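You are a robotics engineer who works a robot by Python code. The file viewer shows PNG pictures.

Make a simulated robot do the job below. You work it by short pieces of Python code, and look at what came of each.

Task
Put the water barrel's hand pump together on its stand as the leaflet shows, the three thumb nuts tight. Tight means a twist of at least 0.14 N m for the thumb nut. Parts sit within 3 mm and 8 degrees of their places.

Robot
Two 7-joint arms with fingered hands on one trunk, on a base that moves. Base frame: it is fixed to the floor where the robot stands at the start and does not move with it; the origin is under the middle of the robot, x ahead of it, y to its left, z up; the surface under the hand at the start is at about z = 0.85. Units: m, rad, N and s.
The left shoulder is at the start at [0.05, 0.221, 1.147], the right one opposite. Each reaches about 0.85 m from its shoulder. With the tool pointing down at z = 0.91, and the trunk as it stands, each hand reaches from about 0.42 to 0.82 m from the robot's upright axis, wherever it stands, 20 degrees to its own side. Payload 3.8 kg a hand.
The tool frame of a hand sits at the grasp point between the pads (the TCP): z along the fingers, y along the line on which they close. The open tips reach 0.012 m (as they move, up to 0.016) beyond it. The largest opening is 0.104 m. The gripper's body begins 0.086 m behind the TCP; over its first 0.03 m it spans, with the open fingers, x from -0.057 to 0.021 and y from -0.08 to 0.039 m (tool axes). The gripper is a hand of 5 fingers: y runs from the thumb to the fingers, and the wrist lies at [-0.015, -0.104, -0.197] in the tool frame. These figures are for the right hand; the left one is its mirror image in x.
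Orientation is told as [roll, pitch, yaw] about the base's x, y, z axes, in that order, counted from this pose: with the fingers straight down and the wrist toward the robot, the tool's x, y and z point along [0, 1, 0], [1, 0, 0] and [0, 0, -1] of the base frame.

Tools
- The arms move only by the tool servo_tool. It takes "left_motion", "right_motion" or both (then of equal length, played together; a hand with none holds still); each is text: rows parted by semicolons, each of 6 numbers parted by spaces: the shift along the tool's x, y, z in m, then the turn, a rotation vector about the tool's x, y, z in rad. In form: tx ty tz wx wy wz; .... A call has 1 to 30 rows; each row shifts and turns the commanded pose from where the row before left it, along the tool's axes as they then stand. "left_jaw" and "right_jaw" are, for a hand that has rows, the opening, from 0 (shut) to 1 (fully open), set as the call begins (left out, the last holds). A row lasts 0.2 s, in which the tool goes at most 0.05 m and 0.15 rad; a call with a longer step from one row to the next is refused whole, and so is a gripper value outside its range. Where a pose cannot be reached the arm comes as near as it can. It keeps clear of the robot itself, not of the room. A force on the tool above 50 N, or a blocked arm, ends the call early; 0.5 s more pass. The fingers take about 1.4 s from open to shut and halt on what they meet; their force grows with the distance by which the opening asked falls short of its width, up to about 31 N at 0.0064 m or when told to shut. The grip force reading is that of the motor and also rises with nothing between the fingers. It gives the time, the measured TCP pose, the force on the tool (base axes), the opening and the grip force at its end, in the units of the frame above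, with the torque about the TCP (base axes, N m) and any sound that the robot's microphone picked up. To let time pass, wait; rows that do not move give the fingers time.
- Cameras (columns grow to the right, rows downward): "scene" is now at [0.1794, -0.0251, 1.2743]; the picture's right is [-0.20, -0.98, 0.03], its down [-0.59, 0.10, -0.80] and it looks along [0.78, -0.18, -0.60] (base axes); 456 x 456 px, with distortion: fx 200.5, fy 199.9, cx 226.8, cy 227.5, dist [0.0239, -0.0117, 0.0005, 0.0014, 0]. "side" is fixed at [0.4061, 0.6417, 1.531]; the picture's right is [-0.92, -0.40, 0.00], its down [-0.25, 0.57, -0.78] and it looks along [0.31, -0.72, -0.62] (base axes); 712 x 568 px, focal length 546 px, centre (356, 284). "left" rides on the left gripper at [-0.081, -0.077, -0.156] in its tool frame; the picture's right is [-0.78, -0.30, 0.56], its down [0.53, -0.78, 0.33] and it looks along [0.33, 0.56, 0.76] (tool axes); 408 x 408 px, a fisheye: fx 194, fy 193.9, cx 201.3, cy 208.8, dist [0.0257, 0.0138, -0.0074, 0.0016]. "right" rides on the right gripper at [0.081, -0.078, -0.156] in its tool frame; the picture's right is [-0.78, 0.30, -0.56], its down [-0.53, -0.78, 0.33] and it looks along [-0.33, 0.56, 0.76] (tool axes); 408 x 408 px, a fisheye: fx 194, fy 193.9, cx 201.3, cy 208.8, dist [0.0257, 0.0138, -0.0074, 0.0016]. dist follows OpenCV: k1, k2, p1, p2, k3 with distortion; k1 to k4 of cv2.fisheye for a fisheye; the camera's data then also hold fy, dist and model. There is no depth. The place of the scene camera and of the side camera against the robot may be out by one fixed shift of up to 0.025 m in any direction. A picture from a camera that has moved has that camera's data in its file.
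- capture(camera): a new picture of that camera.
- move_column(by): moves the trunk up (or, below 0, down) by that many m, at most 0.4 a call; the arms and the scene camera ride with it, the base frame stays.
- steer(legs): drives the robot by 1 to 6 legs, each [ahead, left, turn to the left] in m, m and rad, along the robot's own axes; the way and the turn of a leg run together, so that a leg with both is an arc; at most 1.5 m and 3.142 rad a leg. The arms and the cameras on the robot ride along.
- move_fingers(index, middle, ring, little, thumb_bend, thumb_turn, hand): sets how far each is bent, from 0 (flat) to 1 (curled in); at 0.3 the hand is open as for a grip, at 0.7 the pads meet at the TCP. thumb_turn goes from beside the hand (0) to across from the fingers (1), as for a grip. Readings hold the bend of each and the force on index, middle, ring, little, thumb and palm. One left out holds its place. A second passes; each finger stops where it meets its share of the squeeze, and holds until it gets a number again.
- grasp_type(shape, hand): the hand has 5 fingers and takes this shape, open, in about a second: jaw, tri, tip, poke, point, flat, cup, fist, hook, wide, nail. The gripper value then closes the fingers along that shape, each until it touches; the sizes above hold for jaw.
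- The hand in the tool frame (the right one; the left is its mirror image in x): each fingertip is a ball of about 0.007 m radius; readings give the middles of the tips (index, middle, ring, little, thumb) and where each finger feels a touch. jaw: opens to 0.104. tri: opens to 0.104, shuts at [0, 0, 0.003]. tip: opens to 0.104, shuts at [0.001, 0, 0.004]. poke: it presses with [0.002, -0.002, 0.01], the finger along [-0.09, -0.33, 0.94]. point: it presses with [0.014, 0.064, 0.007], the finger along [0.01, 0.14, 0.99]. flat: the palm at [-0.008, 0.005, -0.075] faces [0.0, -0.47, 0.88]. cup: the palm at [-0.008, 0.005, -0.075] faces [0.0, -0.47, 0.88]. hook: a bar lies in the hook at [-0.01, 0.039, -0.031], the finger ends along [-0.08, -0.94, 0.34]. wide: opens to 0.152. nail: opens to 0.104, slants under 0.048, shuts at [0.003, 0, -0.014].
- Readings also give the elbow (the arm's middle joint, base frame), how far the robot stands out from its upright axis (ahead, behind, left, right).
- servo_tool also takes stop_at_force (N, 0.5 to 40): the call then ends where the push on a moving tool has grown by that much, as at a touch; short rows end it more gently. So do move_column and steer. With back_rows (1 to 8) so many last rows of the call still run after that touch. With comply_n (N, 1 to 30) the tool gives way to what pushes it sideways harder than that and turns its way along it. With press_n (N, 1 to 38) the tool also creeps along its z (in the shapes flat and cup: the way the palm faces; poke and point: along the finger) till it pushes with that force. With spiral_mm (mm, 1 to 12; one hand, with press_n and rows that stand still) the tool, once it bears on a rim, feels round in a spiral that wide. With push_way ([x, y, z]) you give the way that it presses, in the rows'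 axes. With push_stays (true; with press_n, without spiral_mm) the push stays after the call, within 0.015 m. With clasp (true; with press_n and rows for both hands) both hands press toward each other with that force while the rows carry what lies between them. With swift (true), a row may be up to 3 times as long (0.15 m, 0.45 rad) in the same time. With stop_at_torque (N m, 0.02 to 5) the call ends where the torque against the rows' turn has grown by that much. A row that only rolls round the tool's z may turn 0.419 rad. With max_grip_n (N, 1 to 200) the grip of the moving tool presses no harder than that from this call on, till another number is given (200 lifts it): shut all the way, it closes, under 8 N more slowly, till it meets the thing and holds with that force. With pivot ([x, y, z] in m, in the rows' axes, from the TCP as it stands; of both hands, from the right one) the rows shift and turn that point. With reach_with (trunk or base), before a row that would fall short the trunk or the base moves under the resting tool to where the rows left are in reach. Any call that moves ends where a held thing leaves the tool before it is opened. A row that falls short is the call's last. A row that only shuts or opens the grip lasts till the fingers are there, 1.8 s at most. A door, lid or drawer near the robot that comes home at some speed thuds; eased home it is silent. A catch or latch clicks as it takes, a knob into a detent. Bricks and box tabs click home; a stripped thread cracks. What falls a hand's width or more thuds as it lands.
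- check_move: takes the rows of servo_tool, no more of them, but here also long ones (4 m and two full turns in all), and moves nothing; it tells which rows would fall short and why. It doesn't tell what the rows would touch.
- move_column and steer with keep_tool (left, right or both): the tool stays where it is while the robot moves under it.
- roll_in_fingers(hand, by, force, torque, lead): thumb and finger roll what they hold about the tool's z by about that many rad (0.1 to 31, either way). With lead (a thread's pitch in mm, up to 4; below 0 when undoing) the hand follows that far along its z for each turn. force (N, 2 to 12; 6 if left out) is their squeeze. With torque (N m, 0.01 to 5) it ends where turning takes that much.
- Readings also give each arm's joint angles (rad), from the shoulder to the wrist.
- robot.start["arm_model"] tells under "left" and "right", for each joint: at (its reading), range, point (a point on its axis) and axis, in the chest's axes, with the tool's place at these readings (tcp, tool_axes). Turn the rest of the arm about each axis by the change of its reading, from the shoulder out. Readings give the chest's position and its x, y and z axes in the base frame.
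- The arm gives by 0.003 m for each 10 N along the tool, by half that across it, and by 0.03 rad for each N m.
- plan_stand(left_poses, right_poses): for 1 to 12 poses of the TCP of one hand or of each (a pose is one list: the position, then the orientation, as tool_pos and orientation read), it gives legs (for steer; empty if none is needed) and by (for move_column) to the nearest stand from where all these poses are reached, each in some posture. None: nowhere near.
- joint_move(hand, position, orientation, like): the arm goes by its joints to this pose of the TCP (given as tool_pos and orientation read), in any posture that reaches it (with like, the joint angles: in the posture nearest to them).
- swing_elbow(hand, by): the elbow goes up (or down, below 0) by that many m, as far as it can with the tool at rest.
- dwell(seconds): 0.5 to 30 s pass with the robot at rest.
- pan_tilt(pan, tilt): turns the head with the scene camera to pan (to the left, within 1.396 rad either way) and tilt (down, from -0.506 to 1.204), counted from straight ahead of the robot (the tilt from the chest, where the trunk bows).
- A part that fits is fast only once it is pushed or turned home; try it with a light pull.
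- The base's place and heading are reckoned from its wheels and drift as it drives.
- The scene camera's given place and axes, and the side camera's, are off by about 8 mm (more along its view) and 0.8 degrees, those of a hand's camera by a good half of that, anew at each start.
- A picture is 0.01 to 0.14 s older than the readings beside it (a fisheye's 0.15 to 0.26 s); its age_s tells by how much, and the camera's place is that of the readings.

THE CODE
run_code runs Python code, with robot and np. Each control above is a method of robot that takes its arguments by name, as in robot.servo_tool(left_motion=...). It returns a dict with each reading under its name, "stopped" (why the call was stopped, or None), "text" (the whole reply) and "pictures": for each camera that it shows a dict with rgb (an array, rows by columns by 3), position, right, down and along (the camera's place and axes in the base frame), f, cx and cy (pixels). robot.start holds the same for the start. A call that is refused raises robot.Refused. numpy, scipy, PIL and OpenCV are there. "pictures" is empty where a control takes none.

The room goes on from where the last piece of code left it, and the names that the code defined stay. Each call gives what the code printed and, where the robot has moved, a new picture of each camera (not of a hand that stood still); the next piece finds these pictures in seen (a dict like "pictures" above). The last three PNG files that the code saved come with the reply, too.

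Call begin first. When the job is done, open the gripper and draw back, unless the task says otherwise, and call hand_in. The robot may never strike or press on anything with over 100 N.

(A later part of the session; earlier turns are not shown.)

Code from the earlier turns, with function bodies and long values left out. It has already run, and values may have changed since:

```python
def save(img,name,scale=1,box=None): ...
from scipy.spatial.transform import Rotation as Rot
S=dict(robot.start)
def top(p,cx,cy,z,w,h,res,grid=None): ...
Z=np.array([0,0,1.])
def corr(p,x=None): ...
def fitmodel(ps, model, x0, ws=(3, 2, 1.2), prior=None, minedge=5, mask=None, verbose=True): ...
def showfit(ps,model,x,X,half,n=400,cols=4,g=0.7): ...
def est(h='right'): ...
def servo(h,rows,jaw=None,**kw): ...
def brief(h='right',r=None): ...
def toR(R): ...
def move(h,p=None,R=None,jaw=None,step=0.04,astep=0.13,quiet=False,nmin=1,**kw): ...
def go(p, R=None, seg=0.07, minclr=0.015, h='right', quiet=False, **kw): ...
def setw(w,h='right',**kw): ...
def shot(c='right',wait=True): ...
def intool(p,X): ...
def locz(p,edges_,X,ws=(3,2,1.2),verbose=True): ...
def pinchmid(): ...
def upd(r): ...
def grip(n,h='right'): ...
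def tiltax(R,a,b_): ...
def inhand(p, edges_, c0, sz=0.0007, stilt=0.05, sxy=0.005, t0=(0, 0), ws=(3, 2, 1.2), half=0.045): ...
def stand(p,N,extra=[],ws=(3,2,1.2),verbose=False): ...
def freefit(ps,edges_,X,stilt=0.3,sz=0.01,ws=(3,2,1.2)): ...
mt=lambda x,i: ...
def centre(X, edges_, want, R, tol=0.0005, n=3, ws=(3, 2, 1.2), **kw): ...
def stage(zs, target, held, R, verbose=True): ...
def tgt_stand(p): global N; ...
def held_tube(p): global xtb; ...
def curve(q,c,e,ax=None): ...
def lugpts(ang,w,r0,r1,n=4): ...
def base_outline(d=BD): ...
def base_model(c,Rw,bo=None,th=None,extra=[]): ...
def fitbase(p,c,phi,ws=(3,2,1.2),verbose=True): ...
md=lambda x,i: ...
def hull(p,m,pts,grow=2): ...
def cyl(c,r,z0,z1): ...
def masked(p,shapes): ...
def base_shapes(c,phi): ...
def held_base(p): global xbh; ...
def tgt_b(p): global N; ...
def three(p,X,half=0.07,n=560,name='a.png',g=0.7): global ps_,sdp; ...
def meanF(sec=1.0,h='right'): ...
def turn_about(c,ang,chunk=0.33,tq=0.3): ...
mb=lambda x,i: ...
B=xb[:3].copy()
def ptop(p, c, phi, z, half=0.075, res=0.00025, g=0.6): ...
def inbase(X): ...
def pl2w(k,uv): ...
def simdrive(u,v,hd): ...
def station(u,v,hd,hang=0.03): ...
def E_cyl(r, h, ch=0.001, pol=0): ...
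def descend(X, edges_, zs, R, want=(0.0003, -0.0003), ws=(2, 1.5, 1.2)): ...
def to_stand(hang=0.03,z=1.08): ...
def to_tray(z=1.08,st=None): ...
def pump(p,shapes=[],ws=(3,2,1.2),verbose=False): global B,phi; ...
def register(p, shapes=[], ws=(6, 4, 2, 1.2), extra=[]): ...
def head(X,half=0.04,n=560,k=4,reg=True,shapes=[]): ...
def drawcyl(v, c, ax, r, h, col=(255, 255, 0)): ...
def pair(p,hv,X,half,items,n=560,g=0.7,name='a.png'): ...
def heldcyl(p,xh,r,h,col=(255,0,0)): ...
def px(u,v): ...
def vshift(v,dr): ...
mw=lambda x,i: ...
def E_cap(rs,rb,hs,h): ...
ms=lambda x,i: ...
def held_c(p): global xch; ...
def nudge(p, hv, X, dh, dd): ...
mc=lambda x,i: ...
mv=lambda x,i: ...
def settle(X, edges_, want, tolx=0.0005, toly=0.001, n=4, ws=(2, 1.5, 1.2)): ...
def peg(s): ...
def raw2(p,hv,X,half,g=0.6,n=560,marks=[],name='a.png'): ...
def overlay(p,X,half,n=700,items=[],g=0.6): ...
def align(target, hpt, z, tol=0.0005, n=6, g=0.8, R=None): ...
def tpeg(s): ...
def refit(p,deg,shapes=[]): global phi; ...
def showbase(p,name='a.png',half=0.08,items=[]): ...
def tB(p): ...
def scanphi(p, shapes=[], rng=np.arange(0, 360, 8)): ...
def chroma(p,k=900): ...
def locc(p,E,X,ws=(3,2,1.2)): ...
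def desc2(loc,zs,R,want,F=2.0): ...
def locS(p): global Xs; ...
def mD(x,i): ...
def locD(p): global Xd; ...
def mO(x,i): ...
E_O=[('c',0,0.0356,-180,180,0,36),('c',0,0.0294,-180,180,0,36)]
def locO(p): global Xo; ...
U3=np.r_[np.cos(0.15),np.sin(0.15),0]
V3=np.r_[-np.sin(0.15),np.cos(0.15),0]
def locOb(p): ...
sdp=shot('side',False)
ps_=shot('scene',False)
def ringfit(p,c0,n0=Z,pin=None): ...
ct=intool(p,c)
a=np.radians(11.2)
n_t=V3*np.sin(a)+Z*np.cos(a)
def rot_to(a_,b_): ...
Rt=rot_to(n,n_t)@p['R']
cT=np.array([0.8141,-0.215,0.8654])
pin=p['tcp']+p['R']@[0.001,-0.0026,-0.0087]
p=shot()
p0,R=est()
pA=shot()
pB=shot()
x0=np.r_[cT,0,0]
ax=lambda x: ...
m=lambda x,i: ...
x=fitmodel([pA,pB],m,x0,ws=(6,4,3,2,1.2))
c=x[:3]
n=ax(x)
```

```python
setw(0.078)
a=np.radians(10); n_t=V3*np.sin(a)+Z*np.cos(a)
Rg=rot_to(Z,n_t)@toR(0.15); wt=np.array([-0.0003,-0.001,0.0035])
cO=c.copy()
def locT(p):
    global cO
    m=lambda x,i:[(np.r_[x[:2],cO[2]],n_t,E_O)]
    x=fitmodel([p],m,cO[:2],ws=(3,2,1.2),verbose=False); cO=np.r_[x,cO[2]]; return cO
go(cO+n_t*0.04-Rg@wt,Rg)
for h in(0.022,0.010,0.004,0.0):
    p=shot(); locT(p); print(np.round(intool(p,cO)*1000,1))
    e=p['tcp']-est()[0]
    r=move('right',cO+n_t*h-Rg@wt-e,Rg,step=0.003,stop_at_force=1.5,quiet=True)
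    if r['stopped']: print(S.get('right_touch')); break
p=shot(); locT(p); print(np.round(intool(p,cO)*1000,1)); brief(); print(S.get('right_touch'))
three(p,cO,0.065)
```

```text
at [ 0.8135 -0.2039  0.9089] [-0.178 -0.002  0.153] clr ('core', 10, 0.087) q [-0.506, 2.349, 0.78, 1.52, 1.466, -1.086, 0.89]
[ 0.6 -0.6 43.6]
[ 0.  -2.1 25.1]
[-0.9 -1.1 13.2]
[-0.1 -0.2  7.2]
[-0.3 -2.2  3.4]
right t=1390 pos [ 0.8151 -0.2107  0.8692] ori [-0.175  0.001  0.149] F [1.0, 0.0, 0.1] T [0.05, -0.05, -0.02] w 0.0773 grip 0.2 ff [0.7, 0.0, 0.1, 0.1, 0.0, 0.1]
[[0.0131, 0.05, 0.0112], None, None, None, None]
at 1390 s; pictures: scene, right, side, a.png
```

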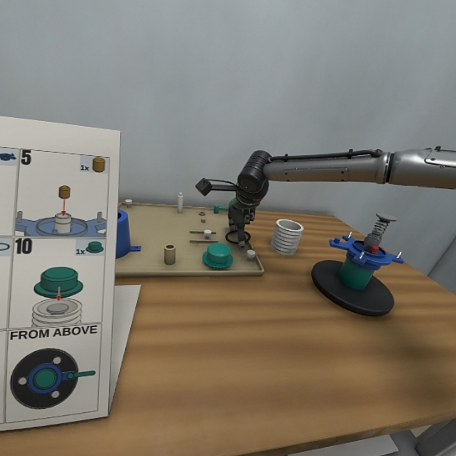

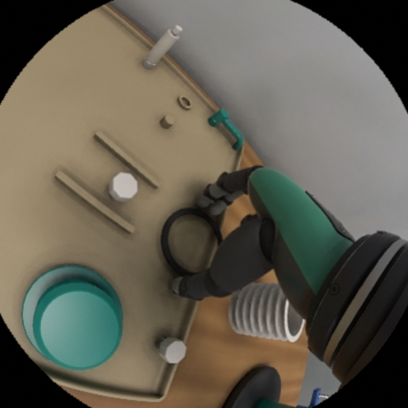

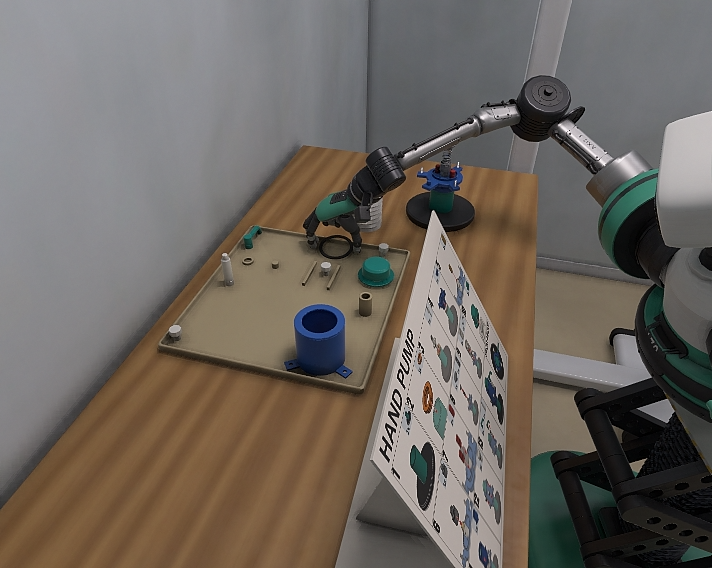

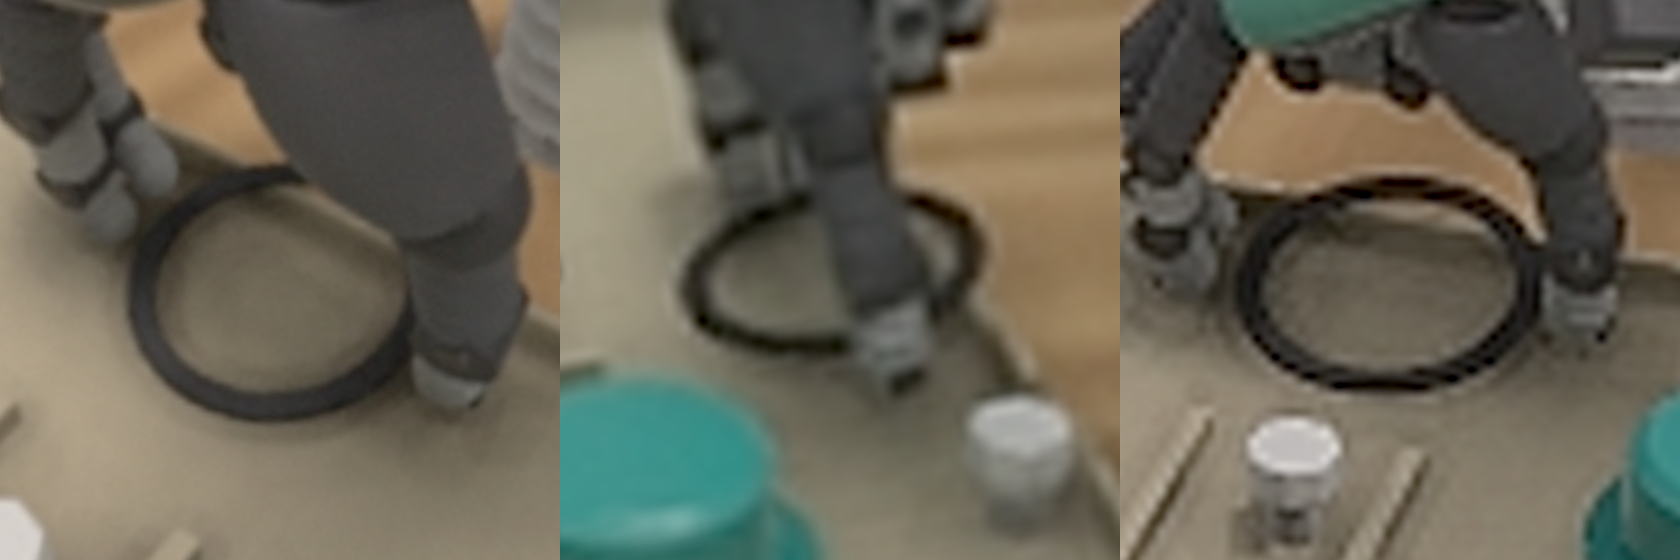

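```python
r=servo('right',[[0,0,-0.0005,0,0,0]]); setw(0.072)
grip(3); brief()
p0,R=est(); r=move('right',p0+n_t*0.02,R,step=0.003,stop_at_force=3); meanF(1.0); print(S.get('right_touch'),S['right_finger forces'])
p=shot(); three(p,p['tcp'],0.065)
```

```text
grip w 0.0648 [1.6, 1.2, 0.1, 0.0, 2.5, 0.1] F [-0.4, -1.0, 0.4] touch [[0.0079, 0.0346, 0.0057], [-0.0067, 0.0357, 0.0061], None, None, [0.0006, -0.0347, 0.006]] tips [[0.009, 0.0389, 0.004], [-0.0089, 0.0398, 0.0041], [0.0001, -0.0411, 0.0024]]
right t=1393 pos [ 0.8148 -0.2104  0.8698] ori [-0.175  0.001  0.149] F [-0.4, -1.0, 0.4] T [0.0, -0.05, -0.01] w 0.0648 grip 2.4 ff [1.6, 1.2, 0.1, 0.0, 2.5, 0.1]
right t=1395 pos [ 0.814  -0.2067  0.8896] ori [-0.176  0.002  0.149] F [-0.6, 0.5, -0.6] T [0.02, 0.02, 0.04] w 0.0644 grip 3.4 ff [1.4, 1.0, 0.1, 0.0, 2.4, 0.0]
meanF [0.22, -0.22, 0.04] T [-0.02, 0.02, -0.01] pos [0.8133, -0.206, 0.8898]
[[0.0077, 0.0338, 0.0062], [-0.0074, 0.0346, 0.007], None, None, [0.0008, -0.0344, 0.0067]] [1.4, 1.1, 0.0, 0.1, 2.4, 0.0]
at 1396 s; pictures: scene, right, side, a.png
```

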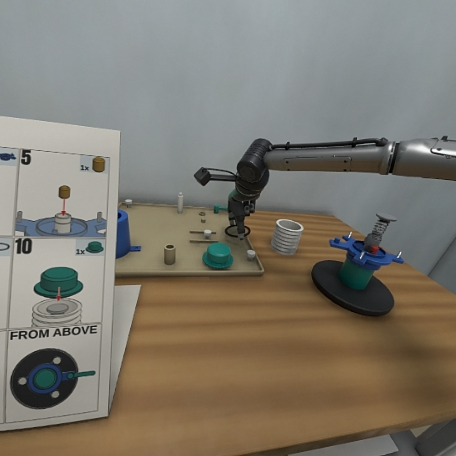

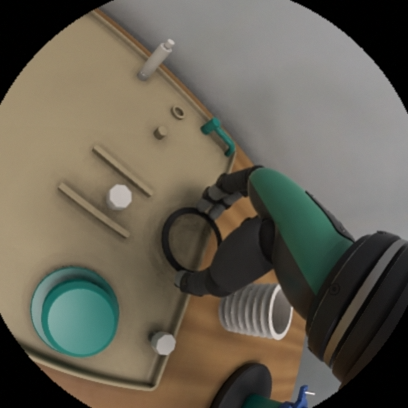

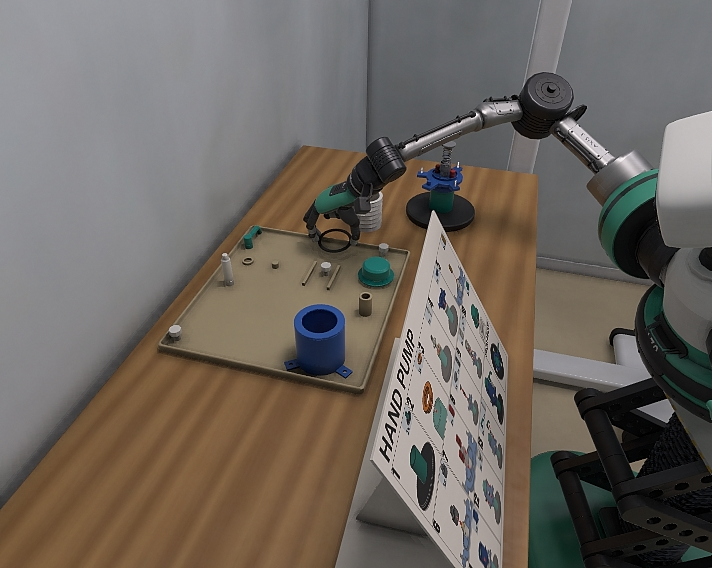

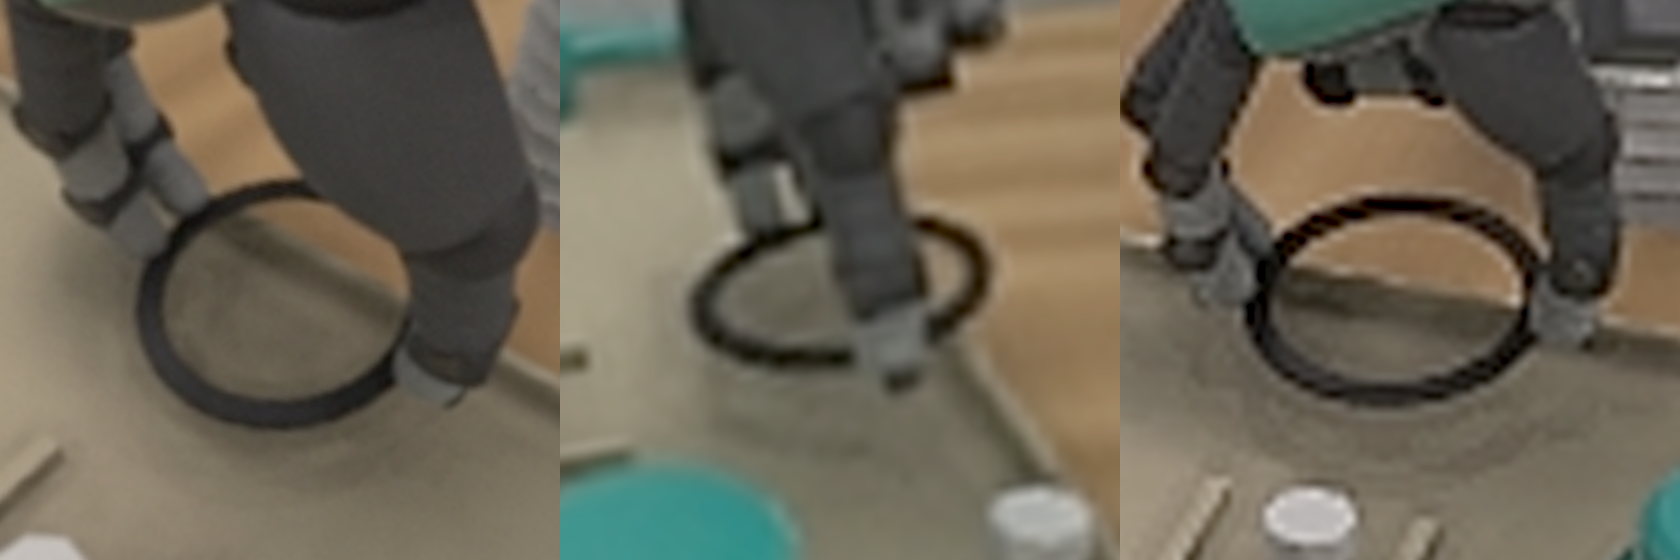

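```python
for i in range(4):
    upd(robot.dwell(seconds=3)); print(S['time_s'],S['right_width'],S.get('right_touch'),S['right_finger forces'])
p=shot(); pin=p['tcp']+p['R']@[0,0,0.008]; c,n,m,x=ringfit(p,pin,n_t,pin=pin); print(intool(p,c),p['R'].T@n)
save(showfit([p],m,x,c,0.06,600),'a.png')
```

```text
1399.1 0.0644 [[0.0076, 0.0337, 0.0054], [-0.0071, 0.0347, 0.0056], None, None, [0.0007, -0.0355, 0.0058]] [1.1, 1.4, 0.0, 0.0, 2.2, 0.0]
1402.1 0.0429 None [0.0, 0.0, 0.0, 0.0, 0.0, 0.1]
1405.4 0.0 None [0.1, 0.0, 0.0, 0.0, 0.1, 0.0]
1408.4 0.0 None [0.0, 0.0, 0.0, 0.0, 0.0, 0.0]
fit [ 0.8112 -0.202   0.8804 -0.0915  0.1107] n 35 med 0.16
[ 0.0064 -0.0023  0.0082] [ 0.074   0.1178 -0.9903]
at 1409 s; pictures: scene, right, side, a.png
```

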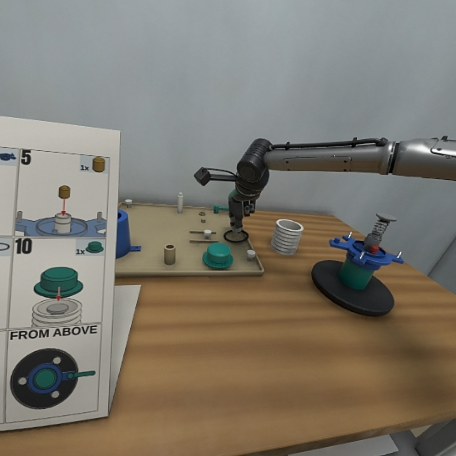

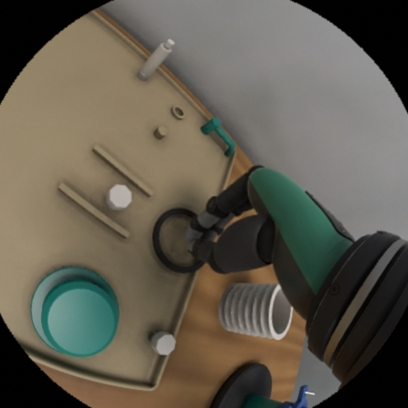

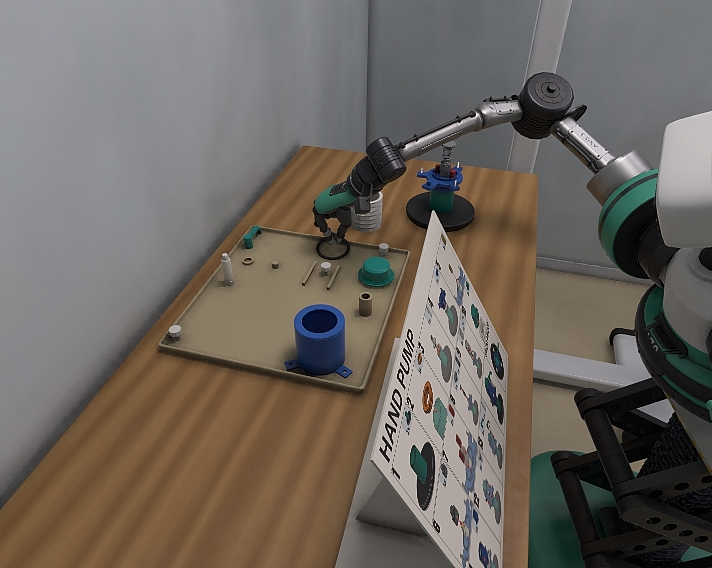

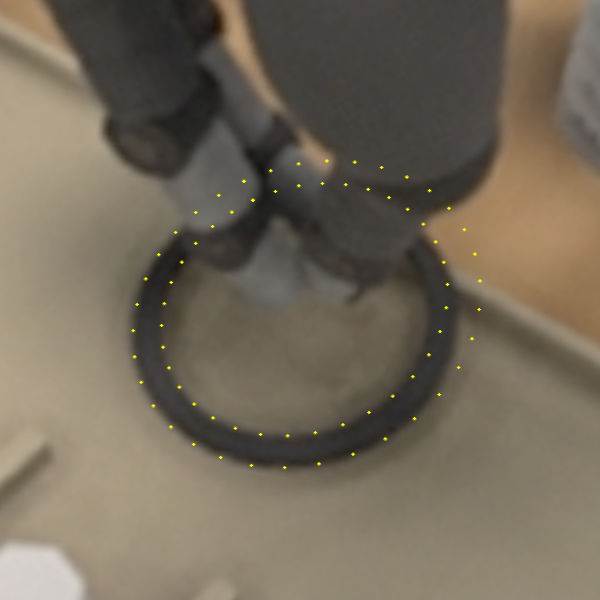

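```python
go([0.815,-0.2,0.93],0.15); setw(0.078)
pA=shot(); go([0.82,-0.2,0.92],0.7); pB=shot()
x0=np.r_[0.813,-0.205,0.864,0,0]; ax=lambda x:Rot.from_rotvec([x[3],x[4],0]).apply(n_t); m=lambda x,i:[(x[:3],ax(x),E_O)]
x=fitmodel([pA,pB],m,x0,ws=(9,6,4,3,2,1.2)); c=x[:3]; n=ax(x); print(c,n,np.degrees(np.arccos(n[2])))
save(showfit([pA,pB,shot('scene',False),shot('side',False)],m,x,c,0.06,420),'a.png')
save(top(corr(pB),0.81,-0.19,0.8665,0.16,0.14,0.0002,grid=0.01),'b.png')
```

```text
>> stopped in row 2 (right hand): the held thing left the tool; the commanded pose is now the measured one
right t=1410 pos [ 0.814  -0.2046  0.8895] ori [-0.17   0.004  0.148] F [0.5, -0.5, -0.1] T [-0.04, 0.0, -0.01] w 0.0000 grip 3.1 ff [0.0, 0.0, 0.0, 0.1, 0.0, 0.0]
right q [-0.524, 2.344, 0.759, 1.532, 1.45, -1.051, 0.918] elbow uv [ 0.415 -0.507] z 1.139 clr ('core', 9, 0.105) chest z 1.0219
Traceback (most recent call last):
  File "code153", line 1, in <module>
    go([0.815,-0.2,0.93],0.15); setw(0.078)
    ~~^^^^^^^^^^^^^^^^^^^^^^^^
  File "code37", line 13, in go
    if r['stopped']: status(h); raise RuntimeError('stopped '+str(r['stopped']))
                                ^^^^^^^^^^^^^^^^^^^^^^^^^^^^^^^^^^^^^^^^^^^^^^^^
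RuntimeError: stopped stopped in row 2 (right hand): the held thing left the tool; the commanded pose is now the measured one
at 1410 s; pictures: scene, side
```

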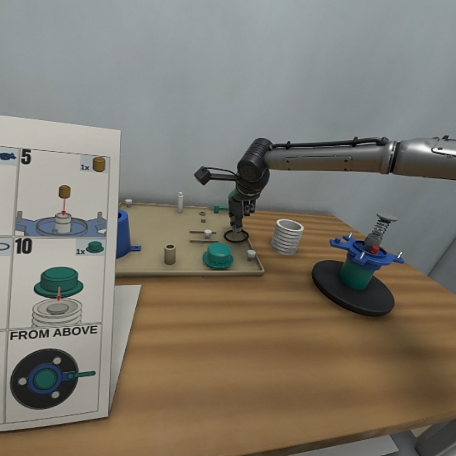

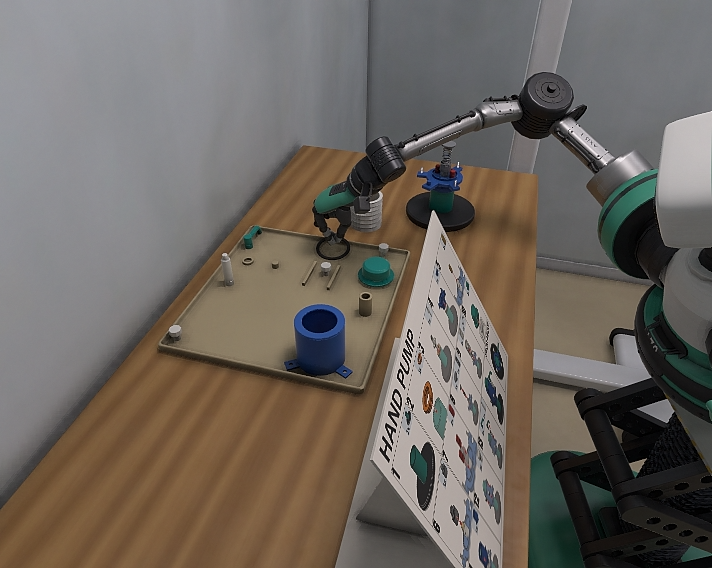

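```python
setw(0.03); go([0.815,-0.2,0.93],0.15); setw(0.078)
pA=shot(); go([0.82,-0.2,0.92],0.7); pB=shot()
x0=np.r_[0.819,-0.205,0.864,0,0]; ax=lambda x:Rot.from_rotvec([x[3],x[4],0]).apply(n_t); m=lambda x,i:[(x[:3],ax(x),E_O)]
x=fitmodel([pA,pB],m,x0,ws=(9,6,4,3,2,1.2)); c=x[:3]; n=ax(x); print(c,n,np.degrees(np.arccos(n[2])))
save(showfit([pA,pB,shot('scene',False),shot('side',False)],m,x,c,0.06,420),'a.png')
save(top(corr(pB),0.81,-0.19,0.8665,0.16,0.14,0.0002,grid=0.01),'b.png')
```

```text
at [ 0.8153 -0.1997  0.9315] [-0.004 -0.004  0.147] clr ('core', 10, 0.105) q [-0.48, 2.274, 0.824, 1.497, 1.573, -1.033, 0.845]
at [ 0.8191 -0.2001  0.919 ] [ 0.    -0.001  0.707] clr ('core', 10, 0.061) q [-0.635, 2.178, 0.979, 1.367, 1.904, -0.93, 0.016]
fit [ 0.8195 -0.2068  0.8628  0.002  -0.0186] n 131 med 0.30
[ 0.8195 -0.2068  0.8628] [-0.0442  0.1698  0.9845] 10.103036505196659
at 1416 s; pictures: scene, right, side, a.png, b.png
```

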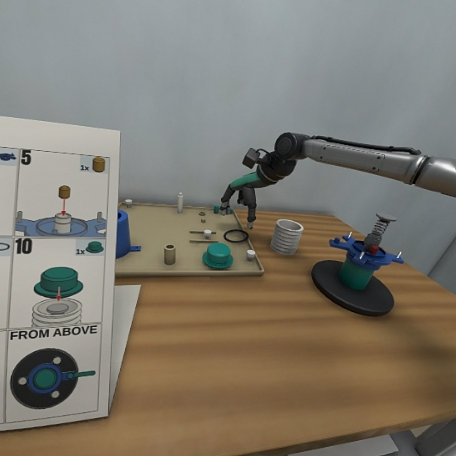

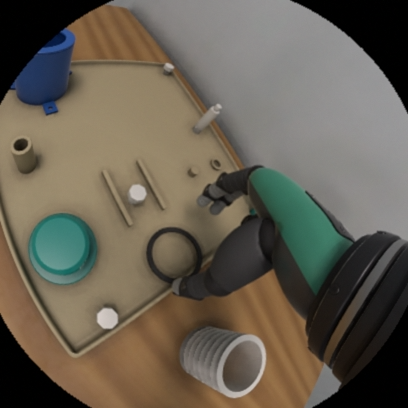

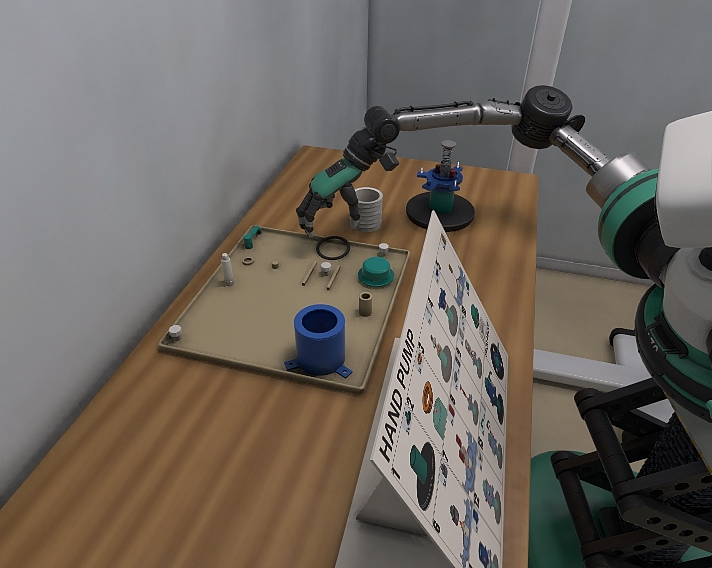

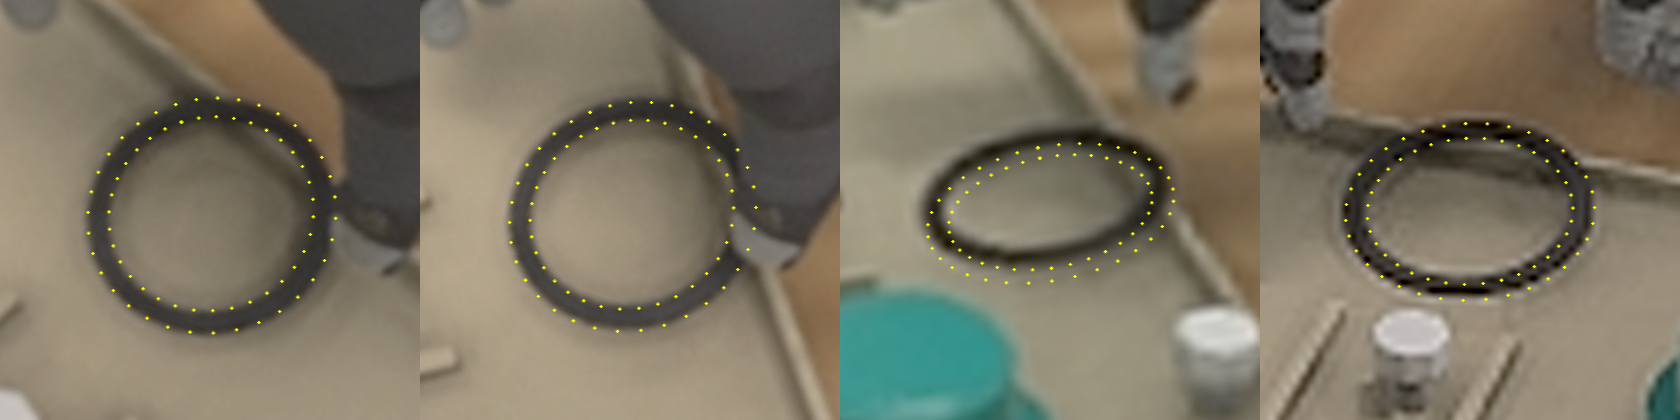

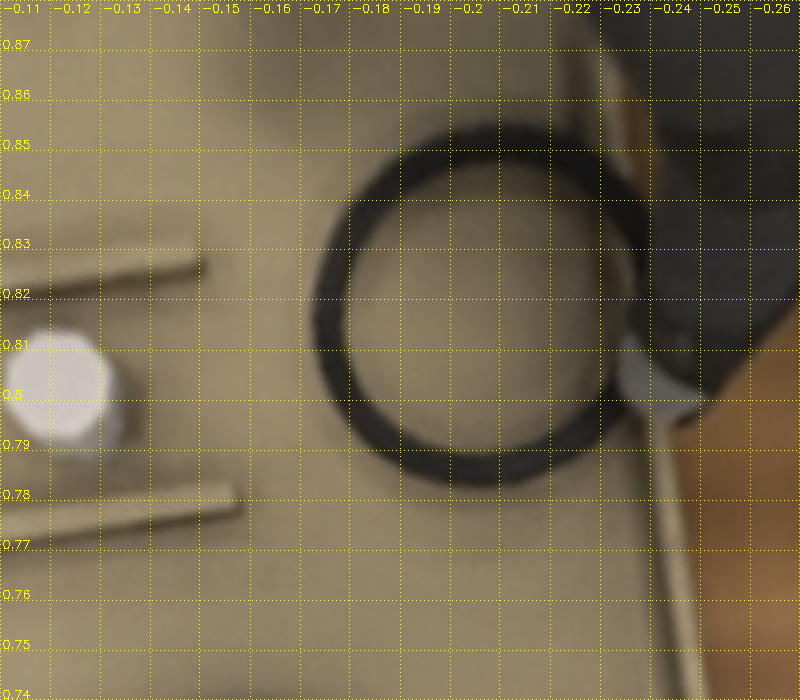

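```python
cO=np.array([0.8195,-0.2068,0.8638]); a=np.radians(8.6); n_t=V3*np.sin(a)+Z*np.cos(a)
Rg=toR([-0.02,-0.017,0.15]); print(Rg[:,2]); wt=np.array([-0.0003,-0.0005,0.004])
go(cO+Z*0.04-Rg@wt,Rg)
for h in(0.022,0.010,0.004):
    p=shot(); locT(p); print(np.round(intool(p,cO)*1000,1))
    e=p['tcp']-est()[0]
    r=move('right',cO+Z*h-Rg@wt-e,Rg,step=0.003,stop_at_force=1.5,quiet=True)
    if r['stopped']: print(S.get('right_touch')); break
setw(0.073)
r=servo('right',[[0,0,0.0007,0,0,0]]*12,stop_at_force=2); brief(); print(S.get('right_touch'),S['right_fingertips'])
p=shot(); locT(p); print(np.round(intool(p,cO)*1000,1))
three(p,cO,0.065)
```

```text
[ 0.0198 -0.0172 -0.9997]
at [ 0.8198 -0.2061  0.908 ] [-0.023 -0.019  0.153] clr ('core', 10, 0.075) q [-0.506, 2.258, 0.798, 1.524, 1.511, -0.986, 0.874]
[ 1.2 -2.4 44.1]
[-0.2 -1.3 26. ]
[ 0.  -1.1 13.8]
   >> stopped in row 9 (right hand): the force on the tool changed by as much as was asked; the commanded pose now lies on the row's line, as far along as the tool got
right t=1426 pos [ 0.8179 -0.2061  0.868 ] ori [-0.018 -0.013  0.147] F [-0.3, -0.6, 1.6] T [-0.01, 0.02, 0.01] w 0.0744 grip 0.1 ff [0.0, 0.0, 0.1, 0.1, 1.2, 0.0]
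[None, None, None, None, [0.0028, -0.0504, 0.0109]] [[0.0097, 0.044, 0.0044], [-0.0085, 0.044, 0.004], [-0.0243, -0.0069, -0.055], [-0.0361, -0.0072, -0.0617], [0.0003, -0.044, 0.0029]]
[-1.4  0.7  4.2]
at 1427 s; pictures: scene, right, side, a.png
```

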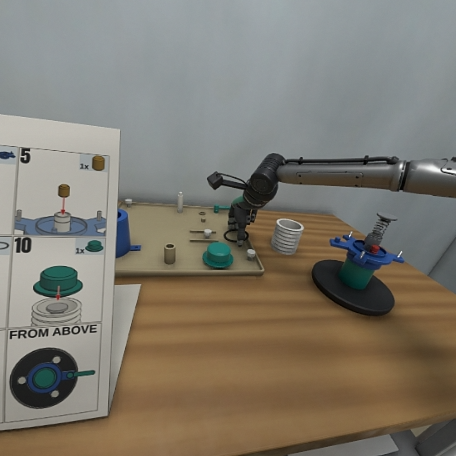

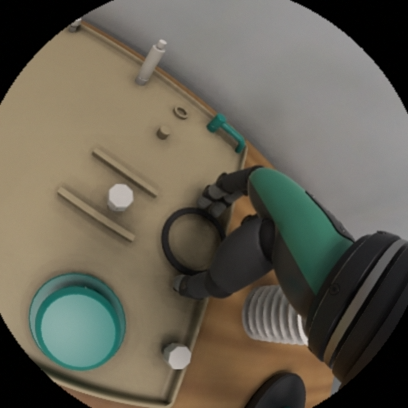

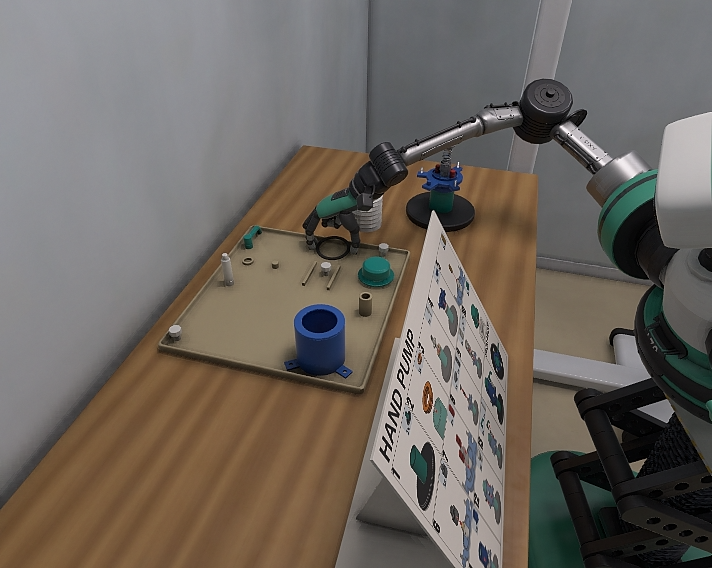

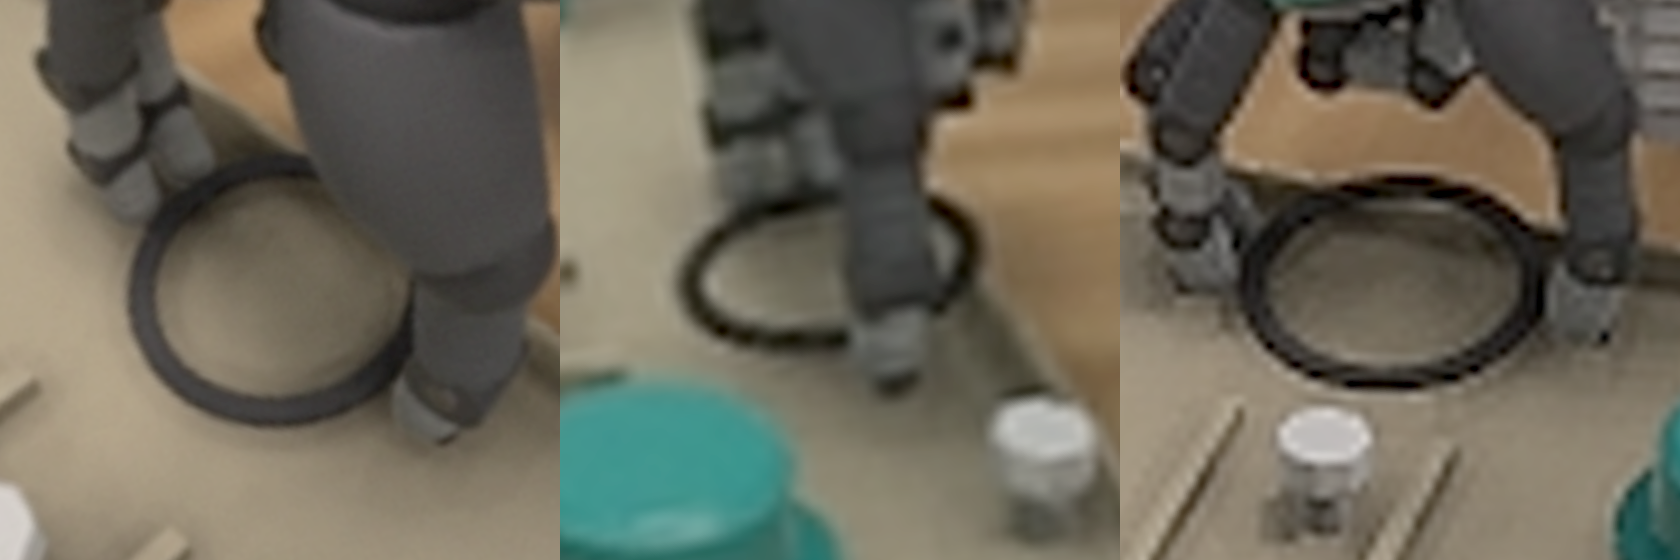

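```python
grip(3); brief()
r=servo('right',[[0,0,-0.001,0,0,0]]*7); brief()
def angs():
    T=S.get('right_touch'); F=S['right_fingertips']
    if not T: return None
    return [None if T[i] is None else round((T[i][2]-F[i][2])*1000,1) for i in(0,1,4)]
for i in range(5):
    upd(robot.dwell(seconds=1.5)); print(S['time_s'],S['right_width'],angs(),S.get('right_touch'),S['right_finger forces'])
p=shot(); three(p,cO,0.065)
```

```text
grip w 0.0665 [0.8, 1.5, 0.1, 0.1, 3.4, 0.1] F [-0.3, 0.2, 1.3] touch [[0.0075, 0.0338, 0.0061], [-0.0077, 0.0352, 0.0039], None, None, [0.0007, -0.0378, 0.0049]] tips [[0.0088, 0.0402, 0.004], [-0.0085, 0.0401, 0.0038], [0.0003, -0.0413, 0.0034]]
right t=1428 pos [ 0.818  -0.2063  0.868 ] ori [-0.019 -0.013  0.148] F [-0.3, 0.2, 1.3] T [-0.01, 0.04, -0.01] w 0.0665 grip 3.1 ff [0.8, 1.5, 0.1, 0.1, 3.4, 0.1]
right t=1430 pos [ 0.8179 -0.2065  0.8753] ori [-0.019 -0.013  0.148] F [0.3, -0.3, 0.3] T [0.02, -0.02, 0.03] w 0.0665 grip 2.8 ff [0.8, 1.7, 0.0, 0.1, 2.5, 0.1]
1431.4 0.0665 [2.4, 1.1, -0.3] [[0.0081, 0.0338, 0.0064], [-0.0073, 0.0347, 0.0049], None, None, [0.0006, -0.0353, 0.0031]] [0.7, 1.6, 0.0, 0.0, 2.5, 0.0]
1432.9 0.0665 [2.7, 0.3, 0.7] [[0.008, 0.0348, 0.0067], [-0.0075, 0.0353, 0.0041], None, None, [0.001, -0.0342, 0.0041]] [0.8, 1.6, 0.1, 0.1, 2.4, 0.0]
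1434.4 0.0665 [2.0, 1.6, -0.9] [[0.0076, 0.0342, 0.006], [-0.0071, 0.0351, 0.0054], None, None, [0.001, -0.0347, 0.0025]] [0.8, 1.6, 0.1, 0.0, 2.4, 0.1]
1435.9 0.0665 [2.5, 1.8, -0.3] [[0.009, 0.0339, 0.0065], [-0.0065, 0.0344, 0.0056], None, None, [0.0011, -0.0345, 0.0031]] [0.7, 1.5, 0.0, 0.0, 2.6, 0.0]
1437.4 0.0665 [2.2, 1.0, 0.8] [[0.0082, 0.034, 0.0062], [-0.007, 0.0349, 0.0048], None, None, [0.0012, -0.0343, 0.0042]] [0.7, 1.7, 0.0, 0.0, 2.5, 0.0]
at 1438 s; pictures: scene, right, side, a.png
```

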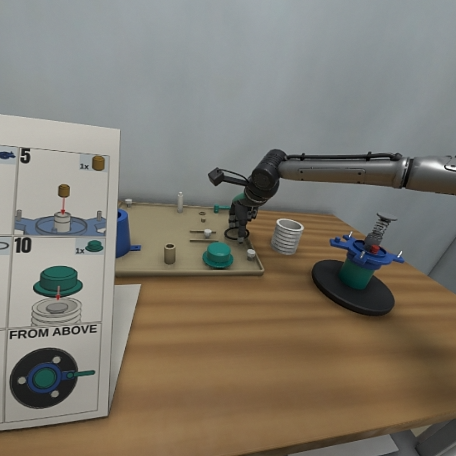

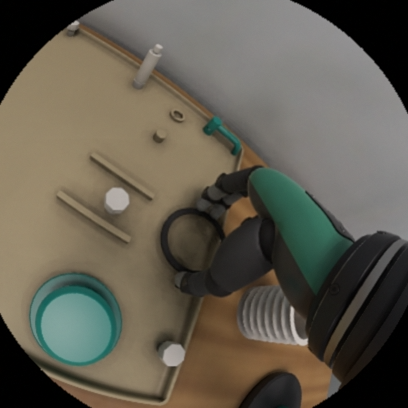

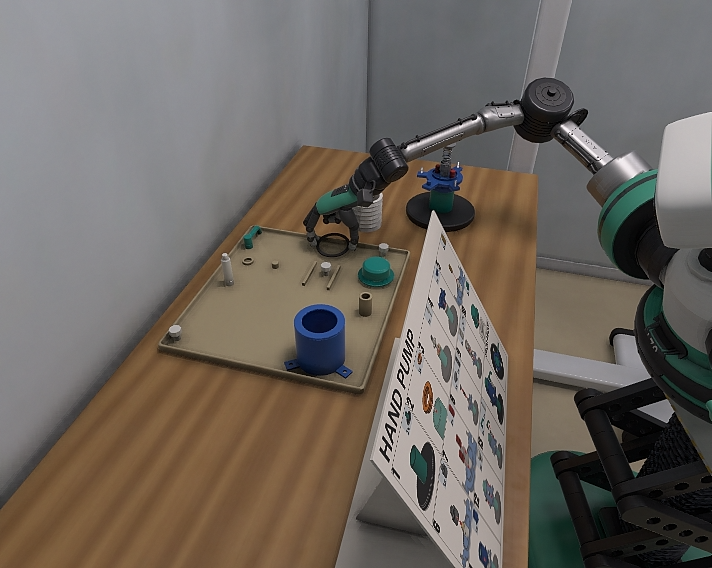

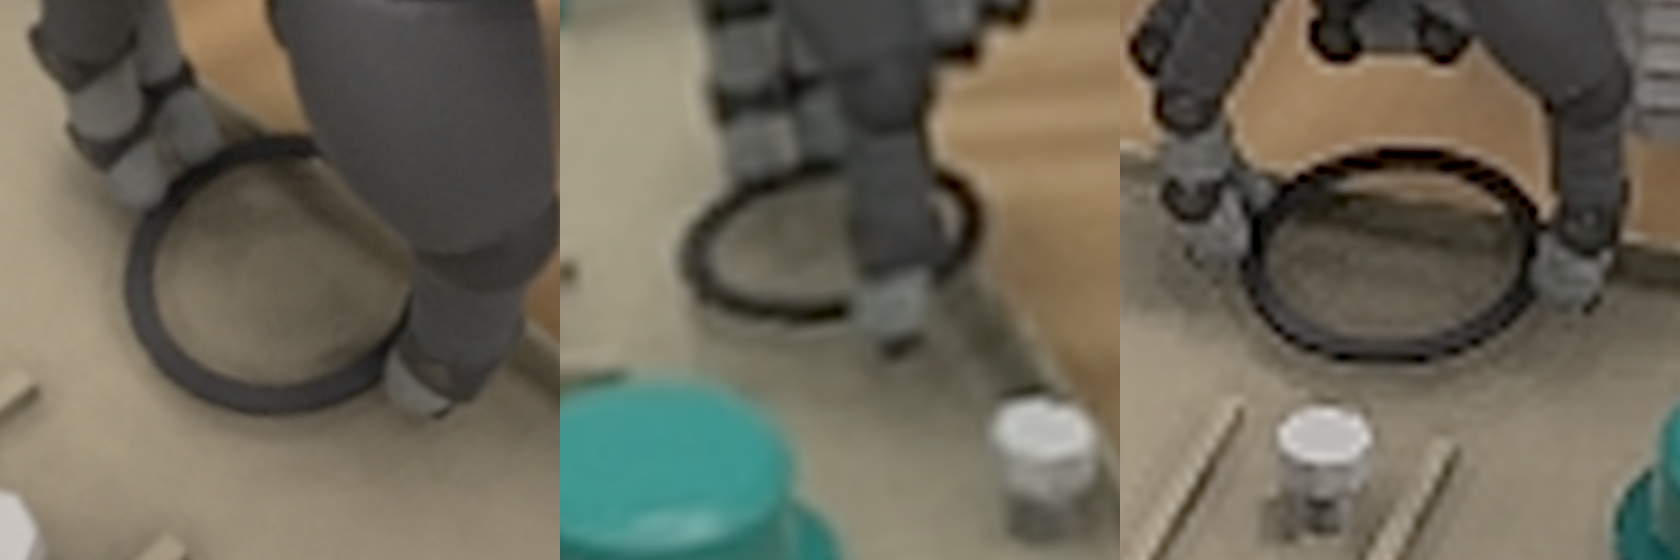

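```python
for i in range(3):
    A=[]
    for j in range(6):
        upd(robot.dwell(seconds=1.5)); A.append(angs())
    print(S['time_s'],S['right_width'],None if any(a is None or None in a for a in A) else np.mean(A,0),S['right_finger forces'])
p=shot(); pin=p['tcp']+p['R']@[0.0005,0,0.0055]; c,n,m,x=ringfit(p,pin,n_t,pin=pin); print(intool(p,c),p['R'].T@n)
save(showfit([p],m,x,c,0.06,600),'a.png')
```

```text
1446.9 0.0665 [ 1.9167  1.1667 -0.5167] [0.8, 1.5, 0.0, 0.0, 2.4, 0.0]
1455.9 0.0665 [ 1.8333  1.0167 -0.1833] [0.8, 1.6, 0.0, 0.1, 2.5, 0.1]
1464.9 0.0665 [ 1.8667  1.35   -0.35  ] [0.8, 1.6, 0.0, 0.0, 2.4, 0.0]
fit [ 0.8189 -0.2077  0.8702 -0.0354 -0.005 ] n 46 med 0.26
[-0.0011  0.0007  0.0052] [ 0.1663  0.013  -0.986 ]
at 1465 s; pictures: scene, side, a.png
```

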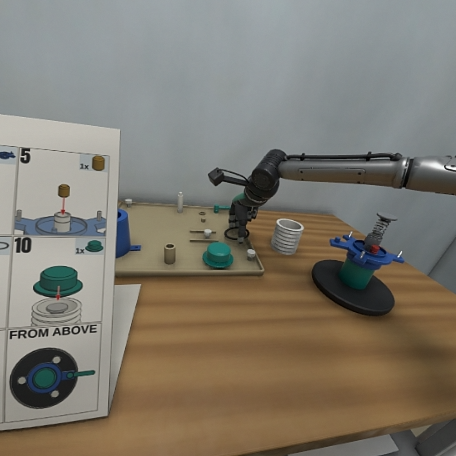

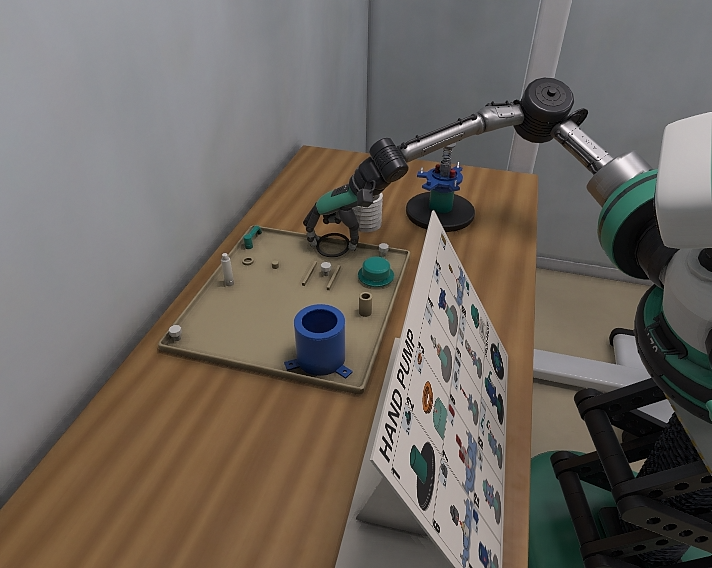

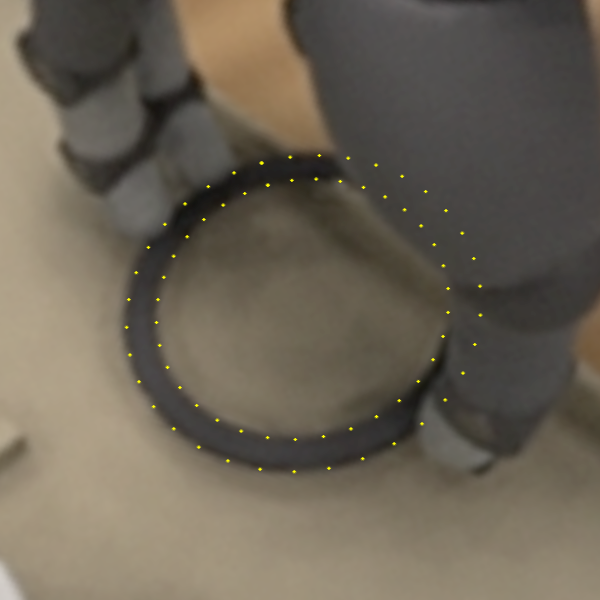

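```python
nO=np.array([0.15,0.008,-0.9887]); nO/=np.linalg.norm(nO); cOt=np.array([0.0003,0.0,0.005])
def Rlev(yaw,nt): 
    R0=toR(yaw); return rot_to(R0@nt,Z)@R0
p0,R=est(); r=move('right',p0+[0,0,0.05],Rlev(0.15,nO),step=0.008,astep=0.04)
go([0.77,-0.25,1.02],Rlev(0.6,nO)); print(angs())
R=Rlev(0.9,nO)
go([0.70,-0.39,1.075],R)
go(np.r_[(B-R@cOt)[:2],1.06],R); print(angs())
p=shot(); pump(p)
p,e=stage([1.035,1.01,0.99],tB,lambda p:cOt,R); print(angs())
Xb=np.r_[B[:2],1.0]
hv=head(Xb,0.07,k=3)
raw2(p,hv,Xb,0.07,g=0.6)
```

```text
right t=1467 pos [ 0.818  -0.2066  0.9249] ori [ 0.149 -0.01   0.153] F [-0.5, -0.4, -1.2] T [0.04, 0.02, 0.02] w 0.0665 grip 2.9 ff [0.9, 1.6, 0.0, 0.0, 2.4, 0.0]
at [ 0.7697 -0.2499  1.0199] [ 0.149 -0.012  0.599] clr ('core', 10, 0.087) q [-0.374, 2.021, 0.993, 1.442, 1.97, -1.178, 0.119]
[2.6, 0.7, -0.2]
at [ 0.6998 -0.3893  1.0761] [ 0.156 -0.011  0.894] clr ('core', 11, 0.113) q [-0.155, 1.791, 1.063, 1.333, 2.077, -1.63, -0.333]
at [ 0.66   -0.4543  1.06  ] [ 0.149 -0.007  0.902] clr ('table', 6, 0.125) q [-0.026, 1.588, 1.098, 1.412, 1.957, -1.81, -0.379]
[1.7, 1.6, 0.3]
  z 1.0600 err mm [-0.3  1.7] tool [1.3 1.2]
  z 1.0347 err mm [-0.3 -1.3] tool [-0.6 -1.2]
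  z 1.0099 err mm [1.6 1.2] tool [-0.5  1.9]
  z 0.9896 err mm [-0.6 -1.3] tool [-0.3 -1.4]
[2.1, 1.1, -0.5]
at 1485 s; pictures: scene, right, side, a.png
```

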